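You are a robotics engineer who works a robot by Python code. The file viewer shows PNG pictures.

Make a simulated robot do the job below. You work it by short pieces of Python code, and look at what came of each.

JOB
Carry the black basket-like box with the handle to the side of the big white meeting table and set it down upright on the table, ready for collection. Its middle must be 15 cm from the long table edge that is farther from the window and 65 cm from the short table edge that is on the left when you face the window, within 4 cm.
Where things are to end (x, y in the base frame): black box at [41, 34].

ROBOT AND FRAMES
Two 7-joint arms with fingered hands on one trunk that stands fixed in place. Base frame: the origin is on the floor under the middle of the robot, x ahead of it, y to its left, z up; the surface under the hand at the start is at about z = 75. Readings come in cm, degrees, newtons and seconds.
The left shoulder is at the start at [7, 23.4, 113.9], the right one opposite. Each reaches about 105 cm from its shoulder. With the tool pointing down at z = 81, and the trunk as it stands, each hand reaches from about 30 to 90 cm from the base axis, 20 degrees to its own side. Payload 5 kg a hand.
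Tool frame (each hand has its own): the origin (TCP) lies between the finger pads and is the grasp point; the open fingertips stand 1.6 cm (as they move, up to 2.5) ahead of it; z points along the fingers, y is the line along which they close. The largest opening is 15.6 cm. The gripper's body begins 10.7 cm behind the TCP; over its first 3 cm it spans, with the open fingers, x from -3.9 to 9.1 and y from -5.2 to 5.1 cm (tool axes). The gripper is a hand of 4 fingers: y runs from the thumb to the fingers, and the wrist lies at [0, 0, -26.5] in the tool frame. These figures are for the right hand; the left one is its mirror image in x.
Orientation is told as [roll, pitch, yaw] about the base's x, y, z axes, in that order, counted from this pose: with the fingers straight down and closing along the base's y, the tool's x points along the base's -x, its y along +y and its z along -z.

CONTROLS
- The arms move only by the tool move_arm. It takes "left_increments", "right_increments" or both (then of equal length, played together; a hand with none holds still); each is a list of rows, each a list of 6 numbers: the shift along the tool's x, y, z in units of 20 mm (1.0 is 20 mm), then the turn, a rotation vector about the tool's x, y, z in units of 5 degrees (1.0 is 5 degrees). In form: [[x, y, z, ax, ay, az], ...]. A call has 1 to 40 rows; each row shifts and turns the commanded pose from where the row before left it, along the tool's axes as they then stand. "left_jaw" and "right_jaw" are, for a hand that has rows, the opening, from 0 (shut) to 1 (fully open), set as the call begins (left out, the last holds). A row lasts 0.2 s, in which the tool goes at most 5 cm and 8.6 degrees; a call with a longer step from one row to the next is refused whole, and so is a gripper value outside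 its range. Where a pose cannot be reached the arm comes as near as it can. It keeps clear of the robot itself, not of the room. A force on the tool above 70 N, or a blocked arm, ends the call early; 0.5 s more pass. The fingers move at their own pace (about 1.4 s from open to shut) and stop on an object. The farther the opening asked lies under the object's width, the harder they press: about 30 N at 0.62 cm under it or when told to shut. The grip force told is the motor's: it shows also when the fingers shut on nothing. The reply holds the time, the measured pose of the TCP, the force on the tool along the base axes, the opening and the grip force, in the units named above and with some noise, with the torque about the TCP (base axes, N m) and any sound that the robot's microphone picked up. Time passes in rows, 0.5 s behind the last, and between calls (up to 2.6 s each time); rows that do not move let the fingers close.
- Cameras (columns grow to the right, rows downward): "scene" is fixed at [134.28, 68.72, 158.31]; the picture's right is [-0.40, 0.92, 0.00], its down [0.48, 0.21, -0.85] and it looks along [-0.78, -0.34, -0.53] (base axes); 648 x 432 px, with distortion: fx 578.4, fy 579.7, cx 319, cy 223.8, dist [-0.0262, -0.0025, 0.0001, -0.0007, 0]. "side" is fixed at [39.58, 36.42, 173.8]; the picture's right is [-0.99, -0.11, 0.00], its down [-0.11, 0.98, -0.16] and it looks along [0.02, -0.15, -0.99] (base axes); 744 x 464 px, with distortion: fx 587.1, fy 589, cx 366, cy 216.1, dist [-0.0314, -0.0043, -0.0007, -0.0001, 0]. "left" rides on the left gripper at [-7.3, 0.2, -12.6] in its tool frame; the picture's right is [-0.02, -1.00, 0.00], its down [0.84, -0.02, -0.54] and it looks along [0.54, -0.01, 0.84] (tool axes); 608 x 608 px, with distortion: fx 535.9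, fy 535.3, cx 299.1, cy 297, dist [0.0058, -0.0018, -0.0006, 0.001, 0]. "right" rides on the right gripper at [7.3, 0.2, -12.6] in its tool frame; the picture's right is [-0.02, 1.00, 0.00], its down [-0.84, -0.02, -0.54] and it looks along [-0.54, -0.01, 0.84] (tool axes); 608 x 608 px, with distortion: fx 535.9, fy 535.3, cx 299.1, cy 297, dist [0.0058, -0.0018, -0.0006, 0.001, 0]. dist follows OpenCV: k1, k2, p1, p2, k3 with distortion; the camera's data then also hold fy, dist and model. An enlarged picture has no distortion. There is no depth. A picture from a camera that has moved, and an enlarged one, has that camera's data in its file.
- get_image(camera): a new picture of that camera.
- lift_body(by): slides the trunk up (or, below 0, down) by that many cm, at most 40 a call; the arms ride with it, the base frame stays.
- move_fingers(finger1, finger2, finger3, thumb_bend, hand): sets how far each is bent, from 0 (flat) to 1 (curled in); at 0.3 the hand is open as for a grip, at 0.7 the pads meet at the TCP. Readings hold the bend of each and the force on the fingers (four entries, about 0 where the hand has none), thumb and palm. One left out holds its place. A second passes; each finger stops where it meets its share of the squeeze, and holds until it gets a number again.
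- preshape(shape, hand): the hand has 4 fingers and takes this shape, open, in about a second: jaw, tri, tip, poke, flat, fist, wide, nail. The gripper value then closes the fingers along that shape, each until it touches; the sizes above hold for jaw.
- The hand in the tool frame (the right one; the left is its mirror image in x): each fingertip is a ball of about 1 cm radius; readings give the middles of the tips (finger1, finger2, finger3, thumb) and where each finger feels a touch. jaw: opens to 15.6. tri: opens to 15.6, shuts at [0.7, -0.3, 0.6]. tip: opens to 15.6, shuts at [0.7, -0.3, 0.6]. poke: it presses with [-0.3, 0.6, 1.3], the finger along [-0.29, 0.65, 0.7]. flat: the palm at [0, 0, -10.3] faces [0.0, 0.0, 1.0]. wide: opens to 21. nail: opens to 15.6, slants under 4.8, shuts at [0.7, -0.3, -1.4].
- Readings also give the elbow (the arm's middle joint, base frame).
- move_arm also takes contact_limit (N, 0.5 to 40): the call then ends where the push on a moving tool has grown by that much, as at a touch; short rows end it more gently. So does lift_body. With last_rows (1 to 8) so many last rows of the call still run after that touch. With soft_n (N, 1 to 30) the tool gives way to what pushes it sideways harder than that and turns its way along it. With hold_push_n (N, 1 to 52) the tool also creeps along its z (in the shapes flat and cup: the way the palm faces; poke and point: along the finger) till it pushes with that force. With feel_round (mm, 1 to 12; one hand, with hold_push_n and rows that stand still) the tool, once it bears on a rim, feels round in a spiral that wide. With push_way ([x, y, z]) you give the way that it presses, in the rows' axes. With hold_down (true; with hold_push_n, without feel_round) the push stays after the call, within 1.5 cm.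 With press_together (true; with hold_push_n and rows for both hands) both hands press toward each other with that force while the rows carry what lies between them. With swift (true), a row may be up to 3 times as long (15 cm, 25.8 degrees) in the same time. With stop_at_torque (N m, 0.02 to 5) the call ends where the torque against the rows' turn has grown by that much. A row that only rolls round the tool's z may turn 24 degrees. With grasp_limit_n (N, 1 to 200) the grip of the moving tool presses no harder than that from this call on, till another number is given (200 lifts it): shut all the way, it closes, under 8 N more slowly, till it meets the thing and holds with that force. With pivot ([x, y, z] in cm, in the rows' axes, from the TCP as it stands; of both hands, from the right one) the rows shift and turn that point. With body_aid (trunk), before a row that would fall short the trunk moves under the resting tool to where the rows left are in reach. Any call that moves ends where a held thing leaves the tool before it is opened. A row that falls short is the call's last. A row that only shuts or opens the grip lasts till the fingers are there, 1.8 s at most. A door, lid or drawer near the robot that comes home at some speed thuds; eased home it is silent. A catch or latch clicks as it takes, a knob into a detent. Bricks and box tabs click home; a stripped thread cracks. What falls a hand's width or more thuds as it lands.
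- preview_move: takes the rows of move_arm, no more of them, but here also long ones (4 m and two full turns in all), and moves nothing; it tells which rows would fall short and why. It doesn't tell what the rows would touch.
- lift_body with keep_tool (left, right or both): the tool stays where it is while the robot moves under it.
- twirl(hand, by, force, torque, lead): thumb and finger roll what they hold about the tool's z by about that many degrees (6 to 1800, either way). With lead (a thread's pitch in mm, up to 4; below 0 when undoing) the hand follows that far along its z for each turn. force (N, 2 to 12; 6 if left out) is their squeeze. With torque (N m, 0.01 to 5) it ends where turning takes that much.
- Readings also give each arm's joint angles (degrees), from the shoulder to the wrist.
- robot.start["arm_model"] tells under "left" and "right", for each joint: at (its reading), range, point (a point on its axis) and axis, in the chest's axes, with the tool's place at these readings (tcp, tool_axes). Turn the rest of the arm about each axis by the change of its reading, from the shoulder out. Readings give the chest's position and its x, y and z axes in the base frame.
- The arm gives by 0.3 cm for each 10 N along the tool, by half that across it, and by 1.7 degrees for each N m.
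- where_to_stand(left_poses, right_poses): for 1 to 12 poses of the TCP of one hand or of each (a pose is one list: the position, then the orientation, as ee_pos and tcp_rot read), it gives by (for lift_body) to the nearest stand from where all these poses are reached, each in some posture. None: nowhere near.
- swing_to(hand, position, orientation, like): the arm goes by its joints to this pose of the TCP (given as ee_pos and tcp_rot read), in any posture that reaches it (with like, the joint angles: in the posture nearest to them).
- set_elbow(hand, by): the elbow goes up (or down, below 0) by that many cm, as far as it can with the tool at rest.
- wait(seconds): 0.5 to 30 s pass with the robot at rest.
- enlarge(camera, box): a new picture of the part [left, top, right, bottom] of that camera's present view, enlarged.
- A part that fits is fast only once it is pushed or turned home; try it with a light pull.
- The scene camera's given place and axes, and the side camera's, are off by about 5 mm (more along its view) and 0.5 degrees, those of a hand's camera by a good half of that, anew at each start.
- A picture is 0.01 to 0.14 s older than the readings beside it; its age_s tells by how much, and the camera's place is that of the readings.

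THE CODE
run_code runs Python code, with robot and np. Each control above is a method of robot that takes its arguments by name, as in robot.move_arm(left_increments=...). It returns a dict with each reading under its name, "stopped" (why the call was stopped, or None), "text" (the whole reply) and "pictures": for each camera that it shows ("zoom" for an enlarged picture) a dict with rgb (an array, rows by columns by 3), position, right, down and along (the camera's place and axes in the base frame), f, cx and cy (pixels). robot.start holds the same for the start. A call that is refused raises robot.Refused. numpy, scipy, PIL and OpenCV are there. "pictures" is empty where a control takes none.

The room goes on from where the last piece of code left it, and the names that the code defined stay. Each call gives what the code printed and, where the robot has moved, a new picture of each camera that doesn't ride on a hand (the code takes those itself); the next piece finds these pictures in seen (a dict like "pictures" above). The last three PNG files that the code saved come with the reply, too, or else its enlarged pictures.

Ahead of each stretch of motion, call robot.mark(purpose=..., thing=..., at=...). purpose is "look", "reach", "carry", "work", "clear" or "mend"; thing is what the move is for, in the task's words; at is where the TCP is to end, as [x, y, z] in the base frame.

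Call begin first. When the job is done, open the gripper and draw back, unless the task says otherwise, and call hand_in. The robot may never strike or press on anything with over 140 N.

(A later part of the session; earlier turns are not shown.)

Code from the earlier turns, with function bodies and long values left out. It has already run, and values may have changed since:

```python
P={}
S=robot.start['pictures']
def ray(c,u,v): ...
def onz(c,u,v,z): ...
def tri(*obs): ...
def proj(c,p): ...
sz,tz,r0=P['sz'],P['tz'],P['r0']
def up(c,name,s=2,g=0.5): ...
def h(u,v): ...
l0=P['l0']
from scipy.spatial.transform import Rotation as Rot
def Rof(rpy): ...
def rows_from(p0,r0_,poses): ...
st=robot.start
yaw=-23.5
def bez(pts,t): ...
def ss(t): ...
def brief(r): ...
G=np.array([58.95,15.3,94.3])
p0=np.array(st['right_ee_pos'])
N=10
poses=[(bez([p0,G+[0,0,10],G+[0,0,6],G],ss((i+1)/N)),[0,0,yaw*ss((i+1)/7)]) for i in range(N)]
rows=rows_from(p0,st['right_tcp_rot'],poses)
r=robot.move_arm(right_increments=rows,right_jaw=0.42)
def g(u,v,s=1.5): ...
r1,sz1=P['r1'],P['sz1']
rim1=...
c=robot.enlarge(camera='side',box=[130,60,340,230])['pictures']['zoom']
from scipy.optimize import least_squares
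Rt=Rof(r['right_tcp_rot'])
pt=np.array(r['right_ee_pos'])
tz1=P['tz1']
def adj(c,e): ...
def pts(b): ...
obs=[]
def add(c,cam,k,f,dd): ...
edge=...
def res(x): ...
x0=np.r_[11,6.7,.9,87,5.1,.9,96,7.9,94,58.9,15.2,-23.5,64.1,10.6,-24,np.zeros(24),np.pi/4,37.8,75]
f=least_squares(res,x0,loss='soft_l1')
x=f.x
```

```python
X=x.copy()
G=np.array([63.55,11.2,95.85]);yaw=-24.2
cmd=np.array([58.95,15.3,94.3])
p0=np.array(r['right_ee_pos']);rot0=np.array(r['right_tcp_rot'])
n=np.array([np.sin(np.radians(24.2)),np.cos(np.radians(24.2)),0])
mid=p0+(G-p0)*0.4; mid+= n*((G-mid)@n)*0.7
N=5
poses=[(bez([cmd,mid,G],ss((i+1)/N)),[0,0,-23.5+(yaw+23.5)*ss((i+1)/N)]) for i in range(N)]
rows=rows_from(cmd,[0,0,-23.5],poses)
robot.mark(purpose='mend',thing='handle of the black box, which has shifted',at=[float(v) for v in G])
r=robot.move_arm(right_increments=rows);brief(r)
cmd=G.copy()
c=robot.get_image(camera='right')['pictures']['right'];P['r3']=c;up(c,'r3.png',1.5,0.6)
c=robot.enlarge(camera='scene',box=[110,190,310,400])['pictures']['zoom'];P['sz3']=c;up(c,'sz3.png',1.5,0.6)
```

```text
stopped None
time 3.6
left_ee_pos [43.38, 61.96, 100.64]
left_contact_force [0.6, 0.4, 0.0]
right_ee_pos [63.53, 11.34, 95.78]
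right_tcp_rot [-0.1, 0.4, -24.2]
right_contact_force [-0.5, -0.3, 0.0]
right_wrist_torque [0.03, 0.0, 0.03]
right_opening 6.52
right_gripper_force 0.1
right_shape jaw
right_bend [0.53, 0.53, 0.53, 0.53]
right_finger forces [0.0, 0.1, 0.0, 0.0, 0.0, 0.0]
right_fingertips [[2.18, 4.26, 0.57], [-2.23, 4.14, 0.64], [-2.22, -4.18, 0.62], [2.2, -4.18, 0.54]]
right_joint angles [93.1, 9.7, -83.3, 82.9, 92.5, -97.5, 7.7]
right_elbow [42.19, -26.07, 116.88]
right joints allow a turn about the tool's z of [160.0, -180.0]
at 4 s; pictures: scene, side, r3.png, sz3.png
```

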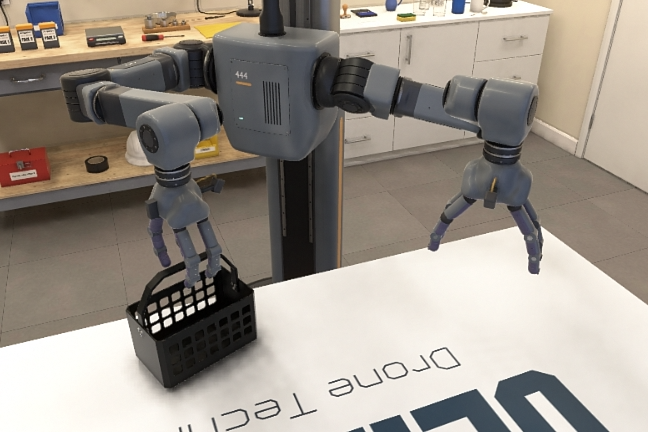

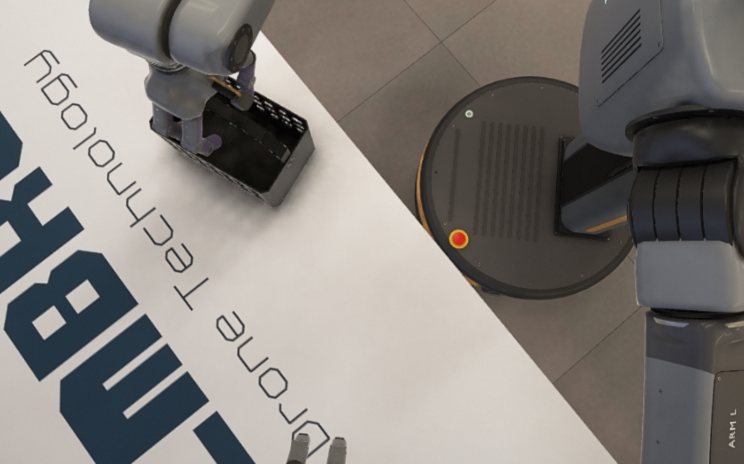

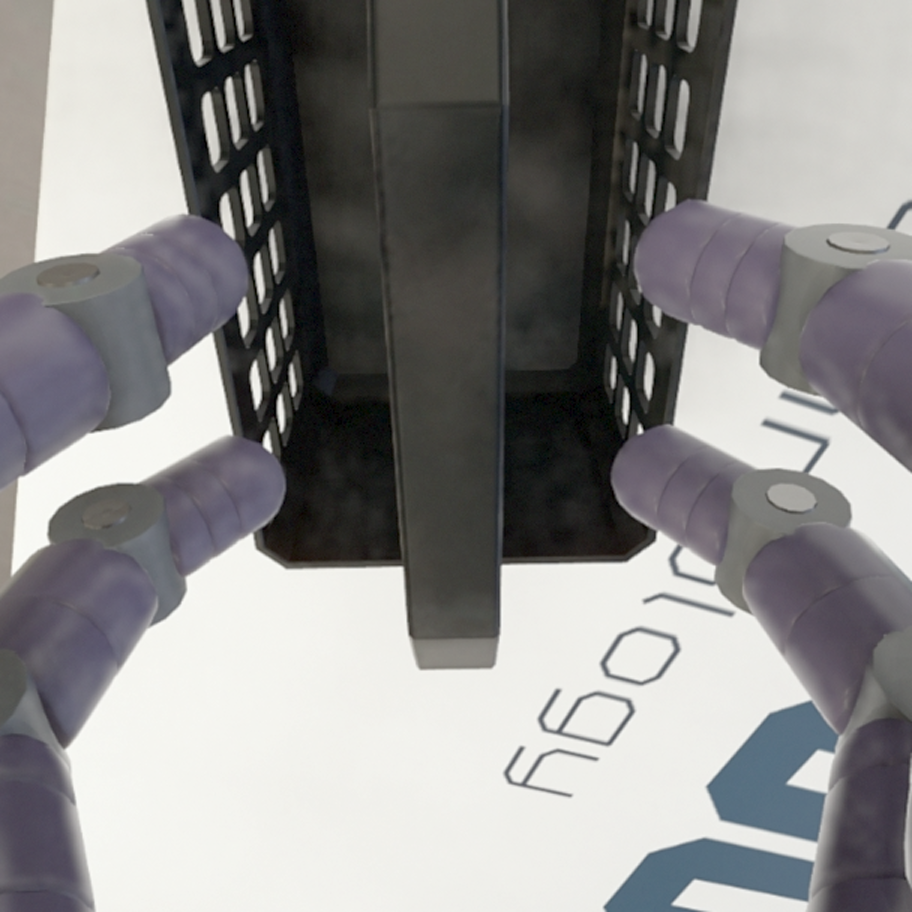

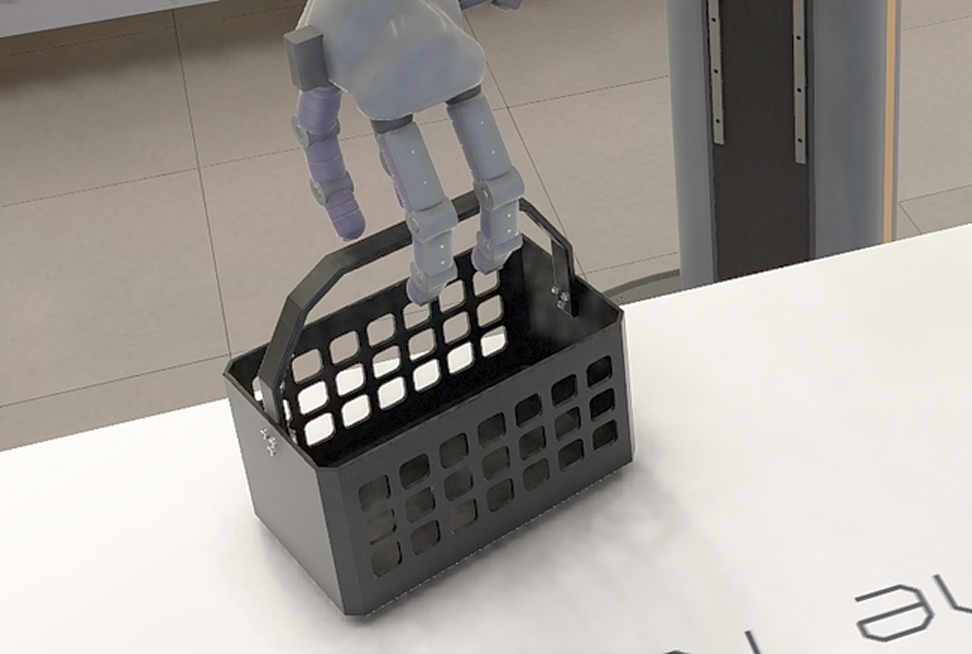

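```python
r3=P['r3']
a=tri((r1,*g(286,515)),(r3,*g(378,106)));b=tri((r1,*g(388,515)),(r3,*g(501,103)));print(a,b)
zt=(a[0][2]+b[0][2])/2
q=np.array([onz(r3,*g(u,v),zt) for u,v in [(378,106),(501,103),(413,637),(497,636)]]);print(q,q.mean(0))
if 95.7<zt<97.0 and np.linalg.norm(q.mean(0)[:2]-G[:2])<0.8:
    robot.mark(purpose='reach',thing='handle of the black box',at=[float(v) for v in G])
    r=robot.move_arm(right_increments=[[0,0,0,0,0,0]],right_jaw=0.0);brief(r)
    c=robot.get_image(camera='right')['pictures']['right'];P['r4']=c;up(c,'r4.png',1.5,0.6)
```

```text
(array([58.5 , 12.53, 96.51]), [0.03, 0.03]) (array([59.18, 14.07, 96.56]), [0.04, 0.04])
[[58.52 12.55 96.53]
 [59.22 14.11 96.53]
 [67.96  8.31 96.53]
 [68.68  9.9  96.53]] [63.59 11.22 96.53]
stopped None
time 6.9
left_ee_pos [43.39, 61.97, 100.64]
left_contact_force [0.1, 0.4, 0.1]
right_ee_pos [63.57, 11.38, 95.82]
right_tcp_rot [-0.1, 0.3, -24.2]
right_contact_force [-0.4, -0.1, -0.9]
right_mean force [-0.07, 0.11, 0.07]
right_wrist_torque [-0.01, -0.02, 0.02]
right_opening 0.38
right_gripper_force 3.5
right_shape jaw
right_bend [0.71, 0.71, 0.71, 0.69]
right_finger forces [0.1, 0.0, 0.0, 0.1, 0.0, 0.1]
right_fingertips [[2.27, 0.66, 0.4], [-2.22, 0.84, 0.44], [-2.2, -0.78, 0.49], [2.19, -0.97, 0.54]]
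right_joint angles [93.2, 9.6, -83.4, 82.8, 92.4, -97.6, 7.7]
right_elbow [41.97, -25.7, 116.37]
right joints allow a turn about the tool's z of [160.0, -180.0]
at 7 s; pictures: scene, side, r4.png
```

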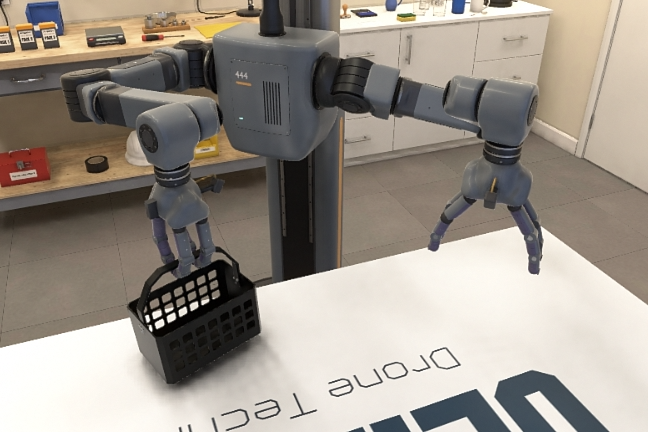

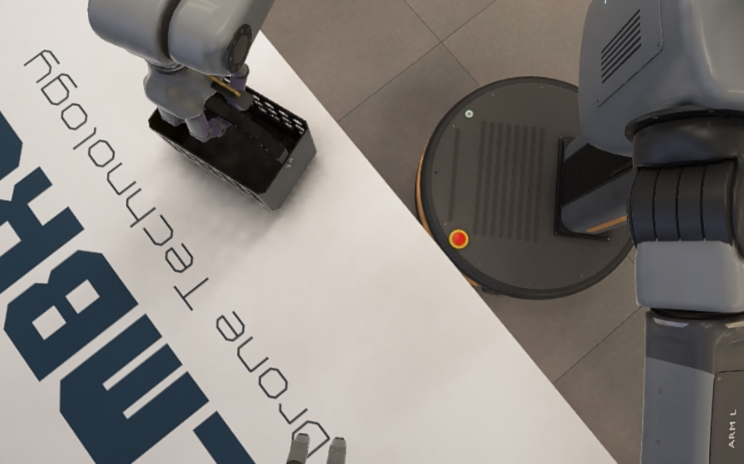

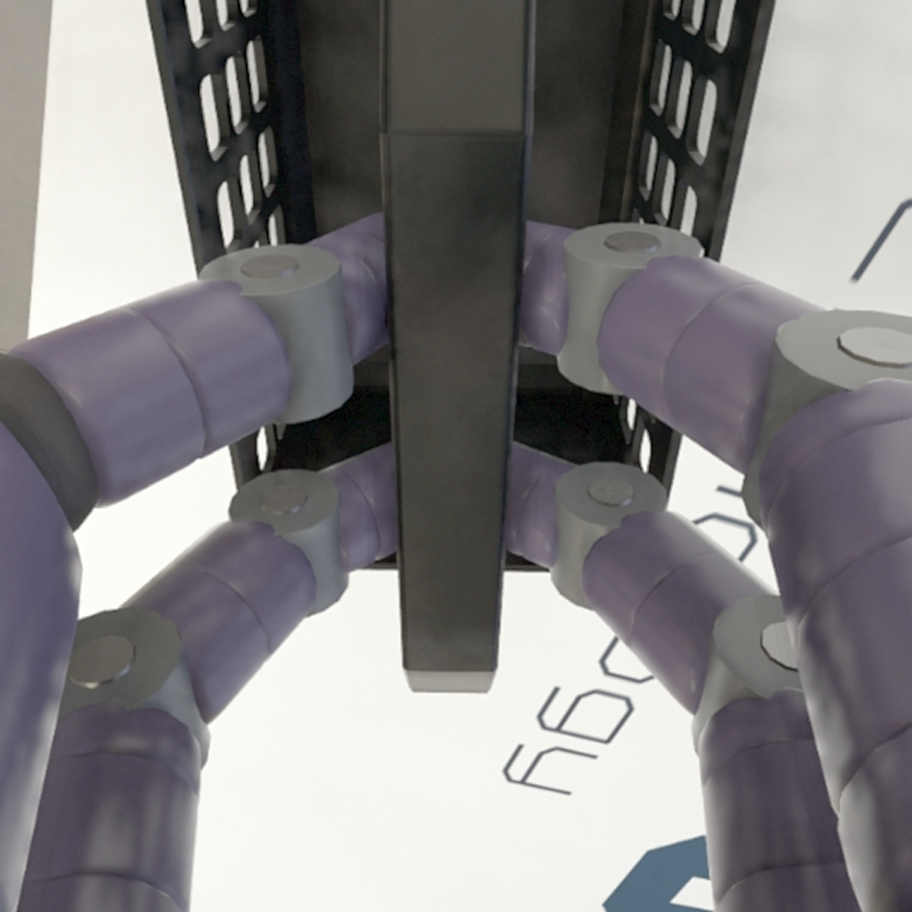

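```python
print(r['text'])
r4=P['r4']
Wd=np.linalg.norm(a[0]-b[0])
for z in (97,97.5,98,98.5):
    q=np.array([onz(r4,*g(u,v),z) for u,v in [(387,134),(525,134),(407,670),(496,670)]]);print(z,np.linalg.norm(q[0]-q[1]),np.linalg.norm(q[0]-q[2]),q.mean(0))
c=robot.get_image(camera='right')['pictures']['right'];P['r5']=c;up(c,'r5.png',1.5,0.6)
c=robot.enlarge(camera='scene',box=[110,190,310,400])['pictures']['zoom'];P['sz5']=c;up(c,'sz5.png',1.5,0.6)
c=robot.enlarge(camera='side',box=[130,60,340,230])['pictures']['zoom'];P['tz5']=c;up(c,'tz5.png',1.5,0.6)
```

```text
time: 6.9
left_ee_pos: [43.39, 61.97, 100.64]
left_tcp_rot: [-0.1, 0.0, 0.0]
left_contact_force: [0.1, 0.4, 0.1]
left_mean force: [0.09, -0.06, -0.29]
left_wrist_torque: [0.01, 0.01, 0.0]
left_opening: 15.58
left_gripper_force: 0.1
left_shape: jaw
left_bend: [0.3, 0.3, 0.3, 0.3]
left_finger forces: [0.0, 0.0, 0.0, 0.0, 0.0, 0.1]
left_fingertips: [[-2.23, 8.75, 0.6], [2.23, 8.9, 0.61], [2.18, -8.83, 0.62], [-2.2, -8.85, 0.61]]
left_joint angles: [-44.8, 75.9, 68.4, 111.6, 88.8, -114.7, 99.3]
left_elbow: [3.83, 58.18, 109.57]
right_ee_pos: [63.57, 11.38, 95.82]
right_tcp_rot: [-0.1, 0.3, -24.2]
right_contact_force: [-0.4, -0.1, -0.9]
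right_mean force: [-0.07, 0.11, 0.07]
right_wrist_torque: [-0.01, -0.02, 0.02]
right_opening: 0.38
right_gripper_force: 3.5
right_shape: jaw
right_bend: [0.71, 0.71, 0.71, 0.69]
right_finger forces: [0.1, 0.0, 0.0, 0.1, 0.0, 0.1]
right_fingertips: [[2.27, 0.66, 0.4], [-2.22, 0.84, 0.44], [-2.2, -0.78, 0.49], [2.19, -0.97, 0.54]]
right_joint angles: [93.2, 9.6, -83.4, 82.8, 92.4, -97.6, 7.7]
right_elbow: [41.97, -25.7, 116.37]
right joints allow a turn about the tool's z of: [160.0, -180.0]
trunk travel left (down, up): [-53.0, 41.0]
chest position: [-0.06, 0.1, 114.46]
chest axes: [[1.0, 0.0, -0.0003], [0.0, 1.0, -0.0004], [0.0003, 0.0004, 1.0]]
97 1.8860503998872615 10.638308617365686 [63.91 11.14 97.  ]
97.5 1.8044738254976744 10.178174161597267 [63.61 11.28 97.5 ]
98 1.7228972511080873 9.718039705828868 [63.31 11.42 98.  ]
98.5 1.6413206767184971 9.25790525006045 [63.01 11.56 98.5 ]
at 7 s; pictures: r5.png, sz5.png, tz5.png
```

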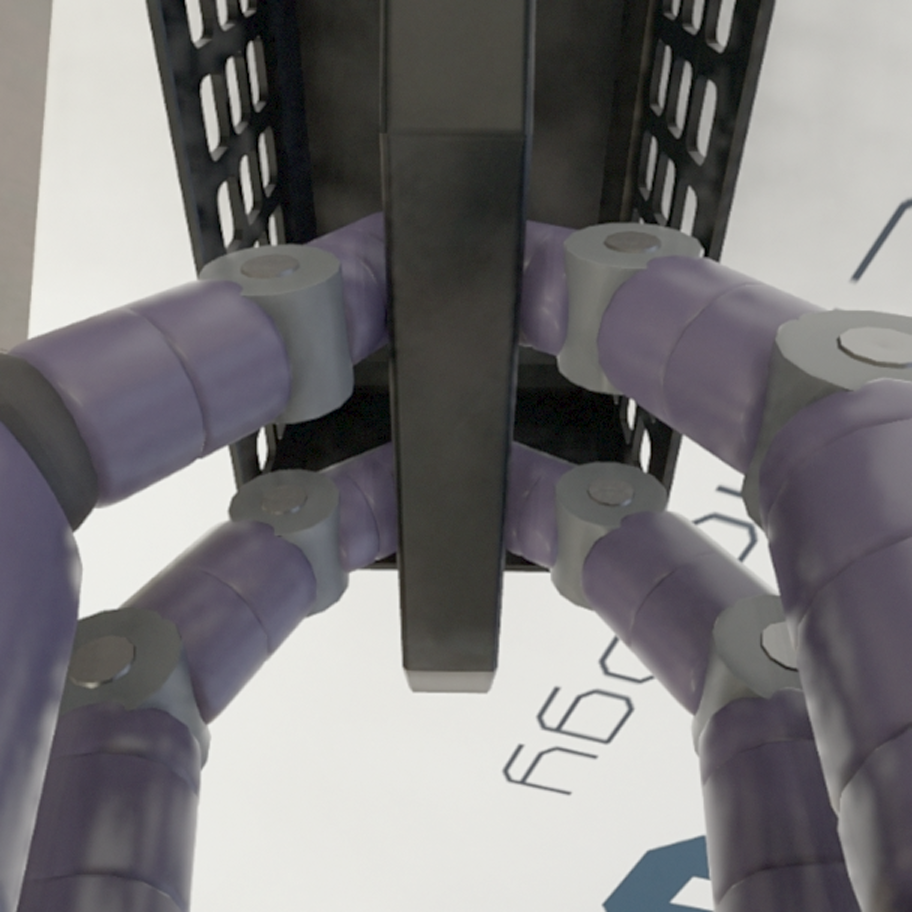

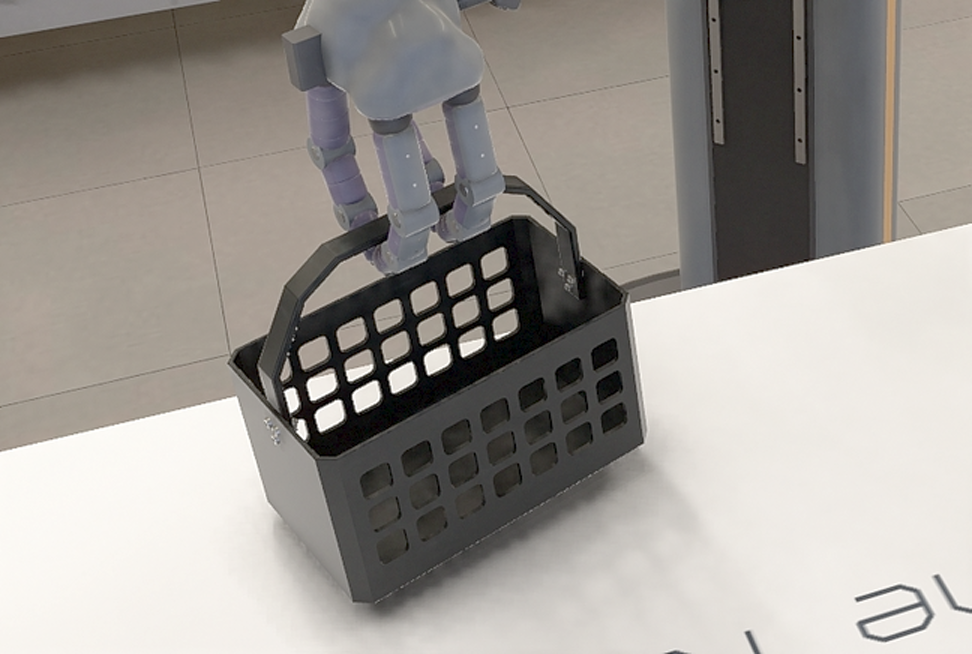

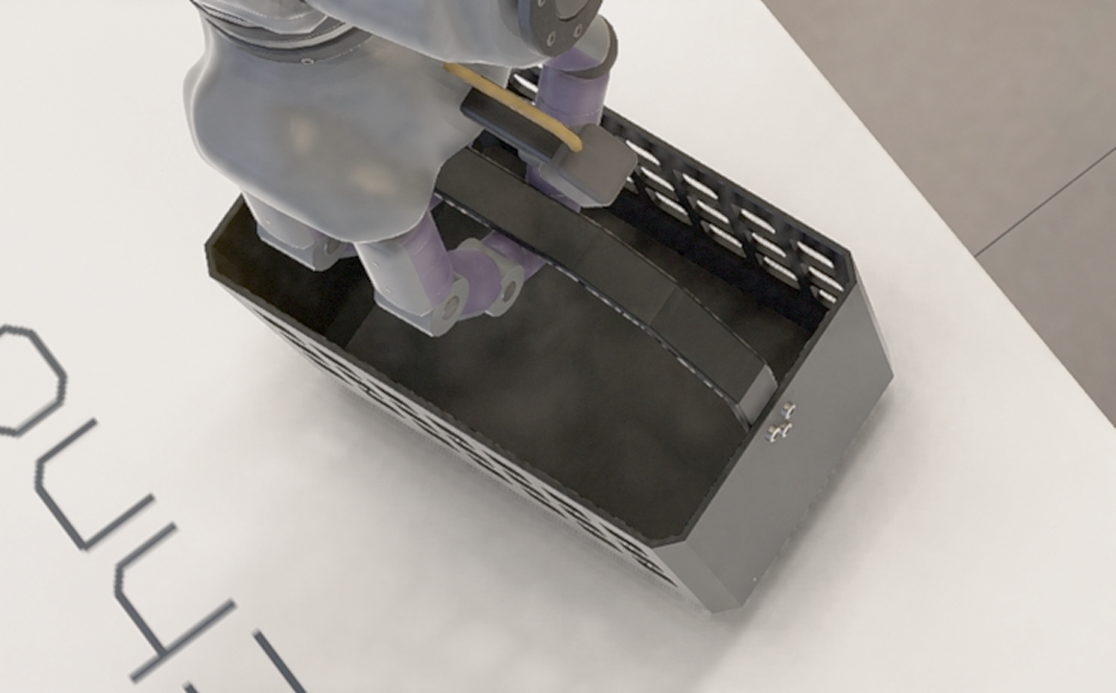

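```python
def mj(t): t=min(max(t,0),1); return t**3*(10-15*t+6*t*t)
T=np.array([41.1,33.85,94.5]);N=24
poses=[]
for i in range(N):
    t=(i+1)/N
    p=cmd+(T-cmd)*mj((t-0.06)/0.74)
    p[2]=cmd[2]+5*ss(t/0.28)-(cmd[2]+5-T[2])*mj((t-0.58)/0.42)
    poses.append((p,[0,0,yaw]))
rows=rows_from(cmd,[0,0,yaw],poses)
pv=robot.preview_move(right_increments=rows)['text'];print(pv)
if 'every row is in reach' in pv:
    robot.mark(purpose='carry',thing='black box',at=[float(v) for v in T])
    r=robot.move_arm(right_increments=rows);brief(r);cmd=T.copy()
    c=robot.get_image(camera='right')['pictures']['right'];P['r6']=c;up(c,'r6.png',1.5,0.6)
    c=robot.enlarge(camera='scene',box=[250,160,450,370])['pictures']['zoom'];P['sz6']=c;up(c,'sz6.png',1.5,0.6)
```

```text
every row is in reach
right fingertips at the last pose, as now bent (base frame): [[39.4, 35.4, 94.1], [43.5, 33.7, 94.0], [42.8, 32.2, 94.0], [38.7, 33.9, 94.0]]
stopped None
time 12.4
left_ee_pos [43.37, 61.98, 100.63]
left_contact_force [0.4, 0.6, -0.2]
right_ee_pos [41.12, 33.88, 94.57]
right_tcp_rot [0.0, 0.1, -24.1]
right_contact_force [-0.6, 0.5, -0.2]
right_wrist_torque [-0.02, -0.01, 0.03]
right_opening 0.15
right_gripper_force 30.3
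right_shape jaw
right_bend [0.72, 0.72, 0.72, 0.7]
right_finger forces [0.0, 0.0, 0.1, 0.0, 0.1, 0.0]
right_fingertips [[2.22, 0.57, 0.35], [-2.2, 0.58, 0.41], [-2.19, -0.6, 0.44], [2.21, -0.76, 0.48]]
right_joint angles [96.0, -18.0, -85.0, 82.4, 95.4, -93.9, 34.9]
right_elbow [39.11, -9.42, 118.33]
right joints allow a turn about the tool's z of [140.0, -200.0]
at 12 s; pictures: scene, side, r6.png, sz6.png
```

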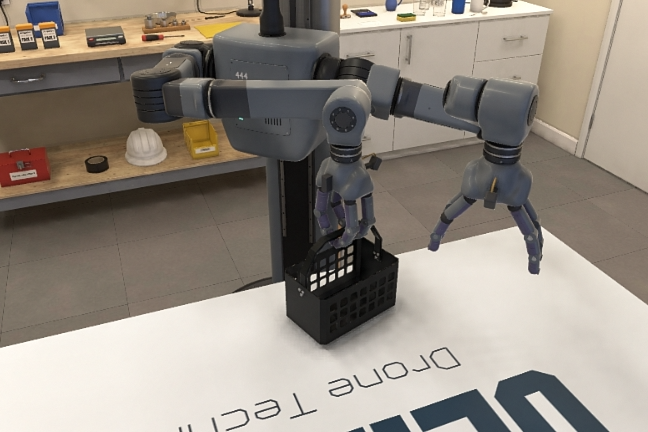

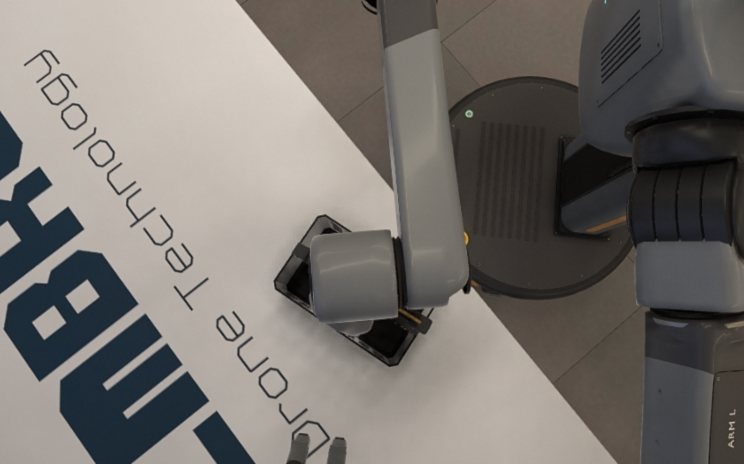

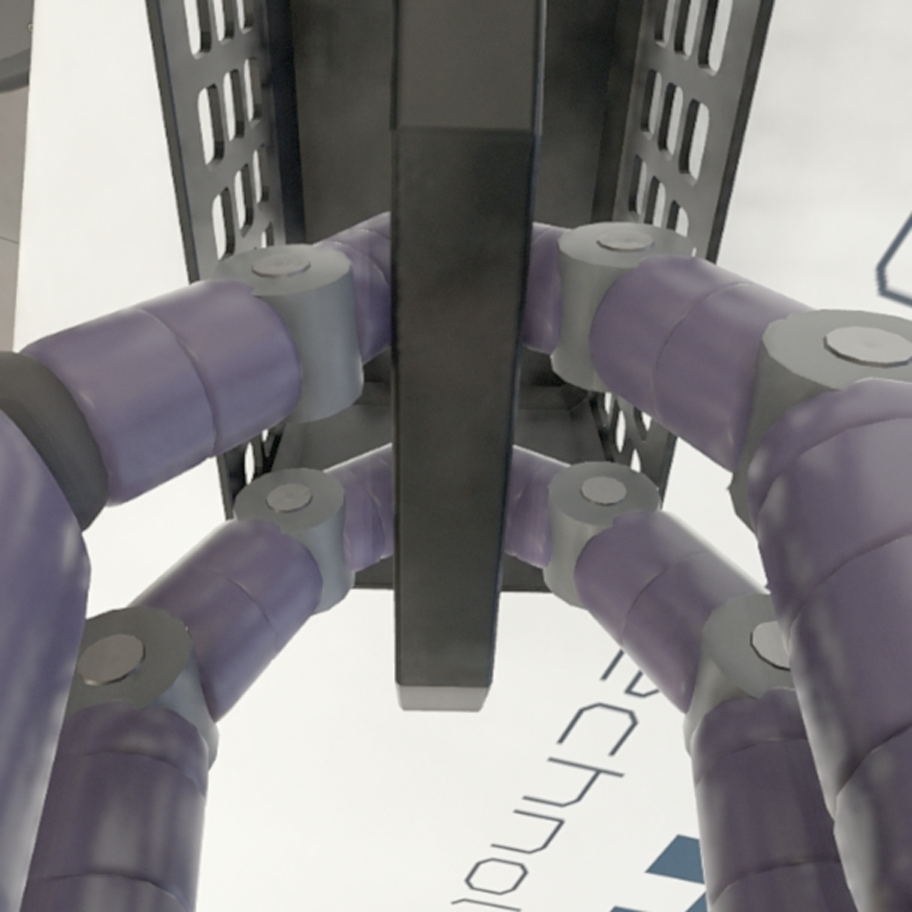

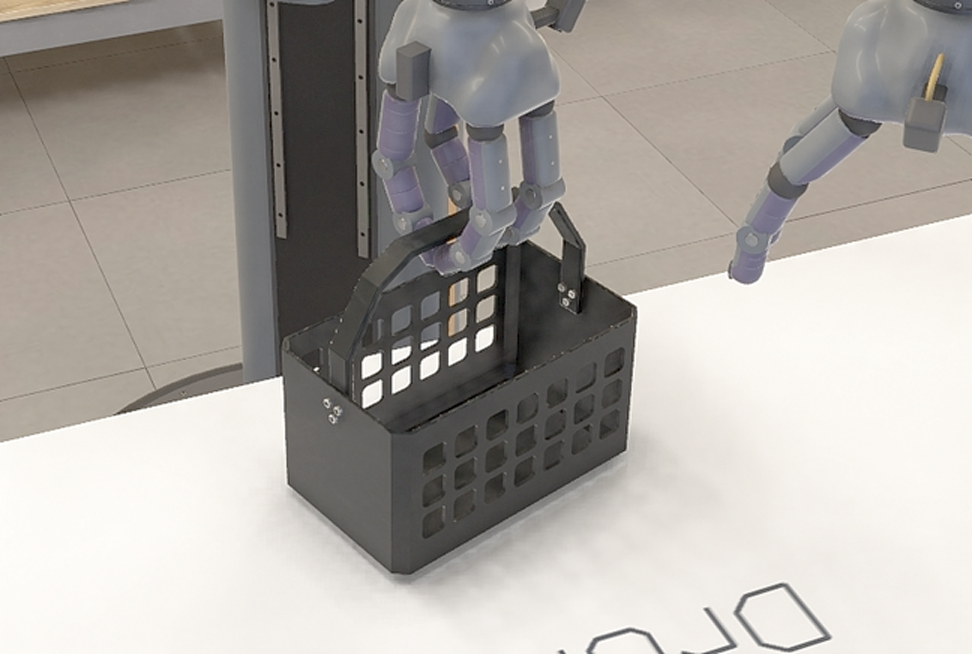

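```python
r6=P['r6'];E=X[15:39].reshape(4,6)
for z in (96.2,96.53,96.9):
    q=np.array([onz(r6,*g(u,v),z) for u,v in [(398,129),(534,132),(400,685),(490,686)]]);print(z,np.linalg.norm(q[0]-q[1]),np.linalg.norm(q[0]-q[2]),q.mean(0))
c=robot.enlarge(camera='side',box=[255,195,455,385])['pictures']['zoom'];P['tz6']=c;up(c,'tz6.png',1.5,0.6)
sc=adj(P['sz6'],E[0])
d=pts(X[:9])
for n in ['efr','efl','sfl','snl','bfl','bnl']:
    w=Rot.from_euler('z',-26,degrees=True).apply(d[n])+[41.1,33.85,0];print(n,(proj(sc,w)+.5)*1.5-.5)
```

```text
96.2 1.7548361065609657 10.597998086843628 [41.4  33.84 96.2 ]
96.53 1.7018538636364353 10.278021932346066 [41.2  33.93 96.53]
96.9 1.6424495306604507 9.919260789424536 [40.97 34.04 96.9 ]
efr [284.61 351.11]
efl [396.97 434.74]
sfl [416.81 435.82]
snl [636.79 316.73]
bfl [414.47 588.56]
bnl [623.33 462.58]
at 12 s; pictures: tz6.png
```

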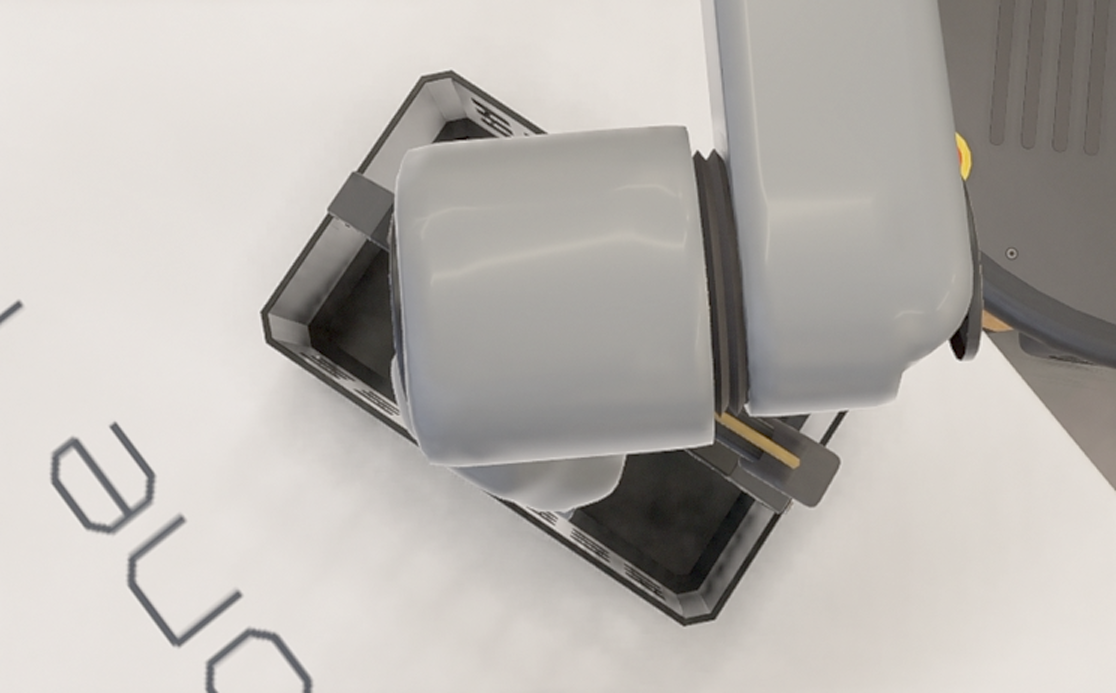

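```python
U=np.array([42.5,24.0,107.0]);N=9
poses=[(bez([cmd,cmd+[0,0,8],cmd+[0,0,12],U],ss((i+1)/N)),[0,0,yaw]) for i in range(N)]
rows=rows_from(cmd,[0,0,yaw],poses)
pv=robot.preview_move(right_increments=rows)['text'];print(pv)
if 'every row is in reach' in pv:
    robot.mark(purpose='clear',thing='black box',at=[float(v) for v in U])
    r=robot.move_arm(right_increments=[[0,0,0,0,0,0]],right_jaw=0.5);print(r['right_opening'],r['stopped'],r['time'])
    if r['right_opening']>6:
        r=robot.move_arm(right_increments=rows,right_jaw=1.0);brief(r);cmd=U.copy()
    c=robot.get_image(camera='right')['pictures']['right'];P['r7']=c;up(c,'r7.png',1.5,0.6)
    c=robot.enlarge(camera='scene',box=[250,160,450,370])['pictures']['zoom'];P['sz7']=c;up(c,'sz7.png',1.5,0.6)
    c=robot.enlarge(camera='side',box=[255,195,455,385])['pictures']['zoom'];P['tz7']=c;up(c,'tz7.png',1.5,0.6)
```

```text
every row is in reach
right fingertips at the last pose, as now bent (base frame): [[40.7, 25.4, 106.6], [44.8, 23.6, 106.6], [44.3, 22.5, 106.6], [40.2, 24.3, 106.5]]
7.75 None 13.8
stopped None
time 16.0
left_ee_pos [43.37, 61.92, 100.67]
left_contact_force [-0.1, -0.2, -0.4]
right_ee_pos [42.43, 24.06, 106.92]
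right_tcp_rot [0.0, 0.3, -24.2]
right_contact_force [1.1, 0.8, 0.0]
right_wrist_torque [0.01, 0.0, -0.01]
right_opening 15.51
right_gripper_force 0.1
right_shape jaw
right_bend [0.3, 0.3, 0.3, 0.31]
right_finger forces [0.0, 0.0, 0.1, 0.0, 0.0, 0.0]
right_fingertips [[2.19, 8.78, 0.59], [-2.2, 8.84, 0.58], [-2.19, -8.89, 0.6], [2.22, -8.81, 0.52]]
right_joint angles [104.5, -2.8, -75.7, 94.7, 106.0, -101.7, 35.1]
right_elbow [40.75, -18.22, 124.15]
right joints allow a turn about the tool's z of [160.0, -200.0]
at 16 s; pictures: scene, side, r7.png, sz7.png, tz7.png
```

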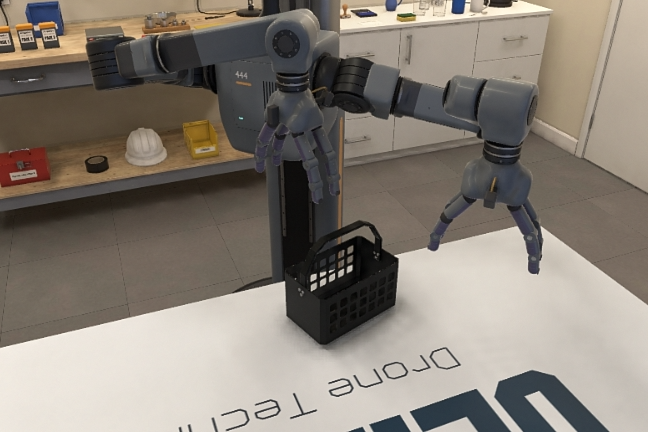

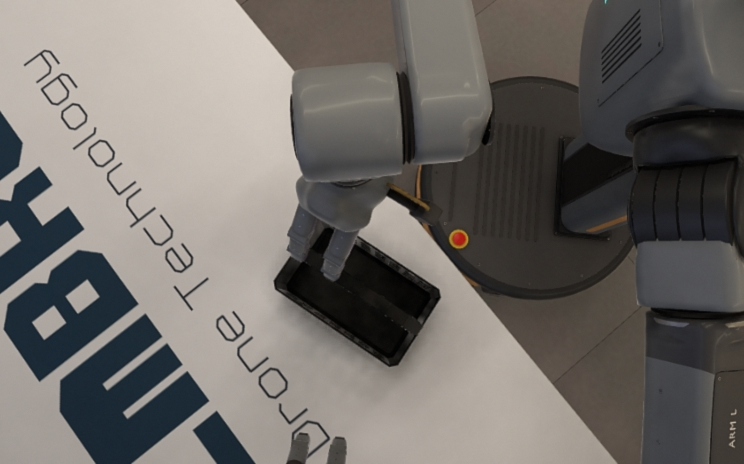

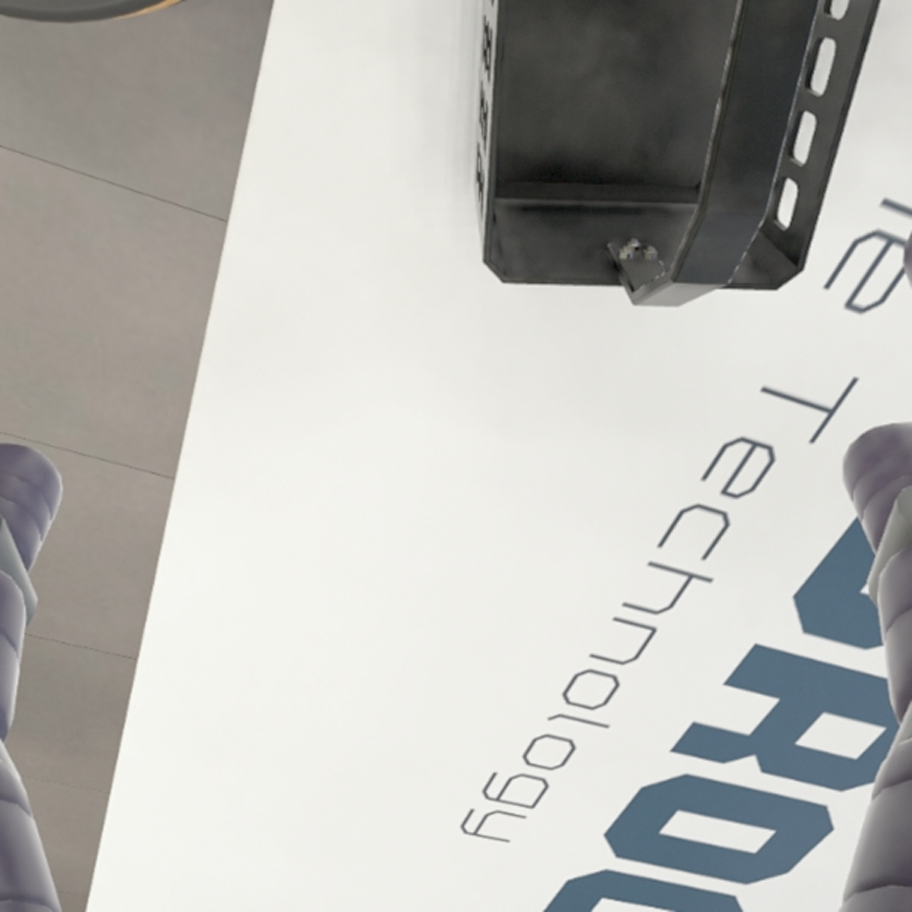

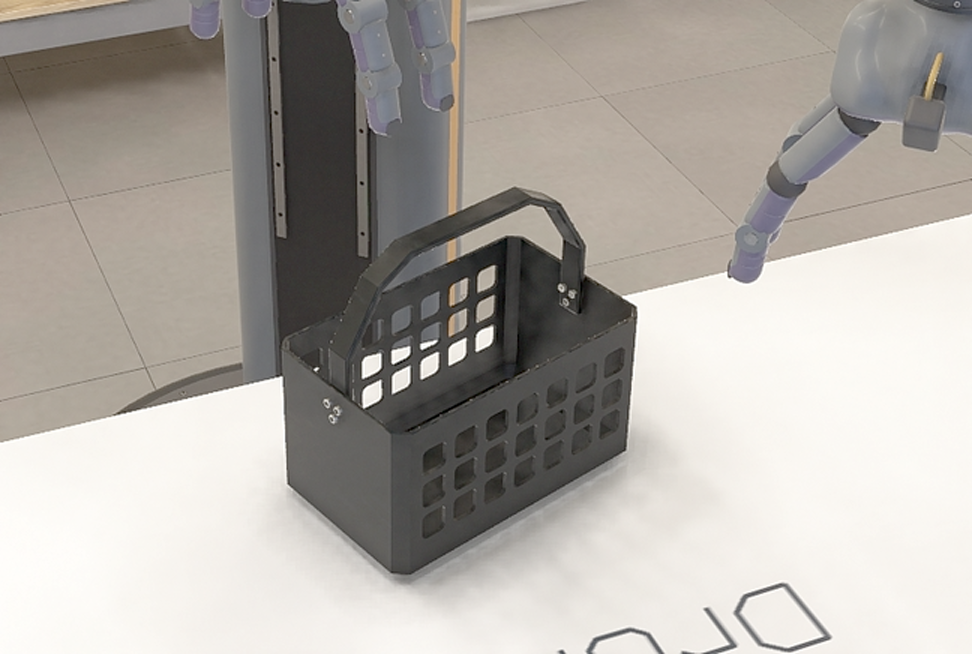

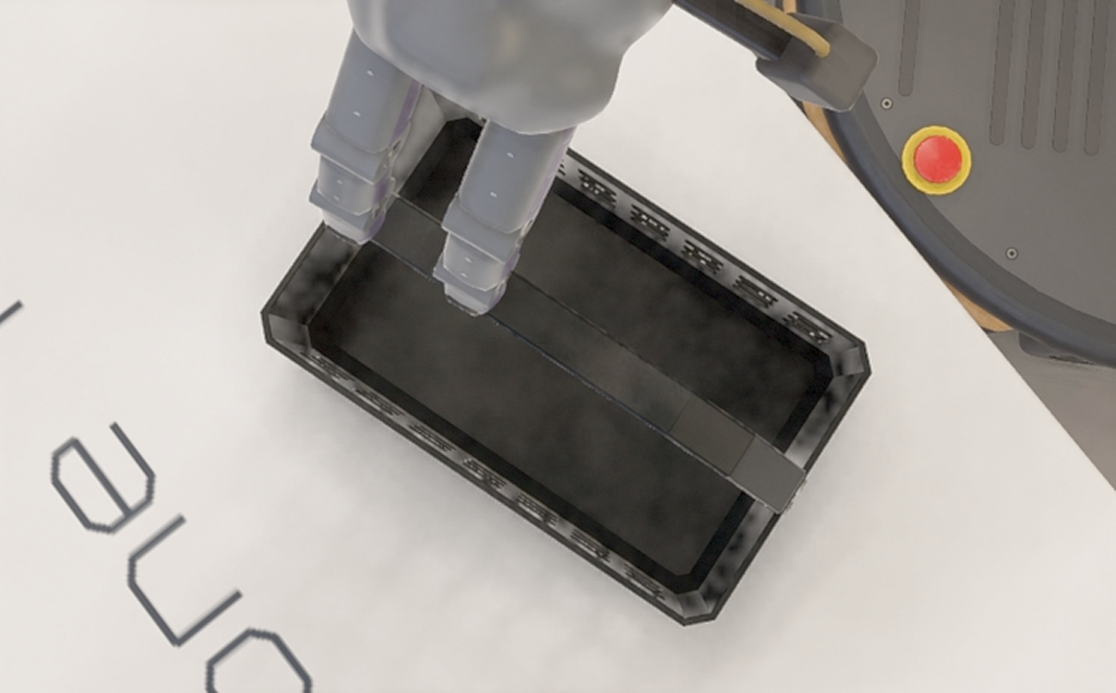

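```python
c=adj(P['tz7'],E[1])
q=np.array([onz(c,*g(u,v),X[3]) for u,v in [(262,313),(266,343),(871,373),(865,341)]]);ctr=q.mean(0)[:2];print('middle',ctr)
la=adj(l0,E[3])
co=onz(la,232,568,75)[:2];e1=onz(la,568,376,75)[:2]-co;e1/=np.linalg.norm(e1);e2=onz(la,4,444,75)[:2]-co;e2/=np.linalg.norm(e2)
cr=lambda a,b:abs(a[0]*b[1]-a[1]*b[0])
print('from long edge',cr(ctr-co,e1),ctr@[np.cos(X[39]),np.sin(X[39])]-X[40],'from short edge',cr(ctr-co,e2),(ctr-co)@e1)
```

```text
middle [41.28 33.81]
from long edge 15.214960102812402 15.417854076292208 from short edge 65.10336995647499 65.03518516902612
at 16 s; pictures: none, as the robot has not moved
```

Request:
hand_in()

```text
Handed in.
```

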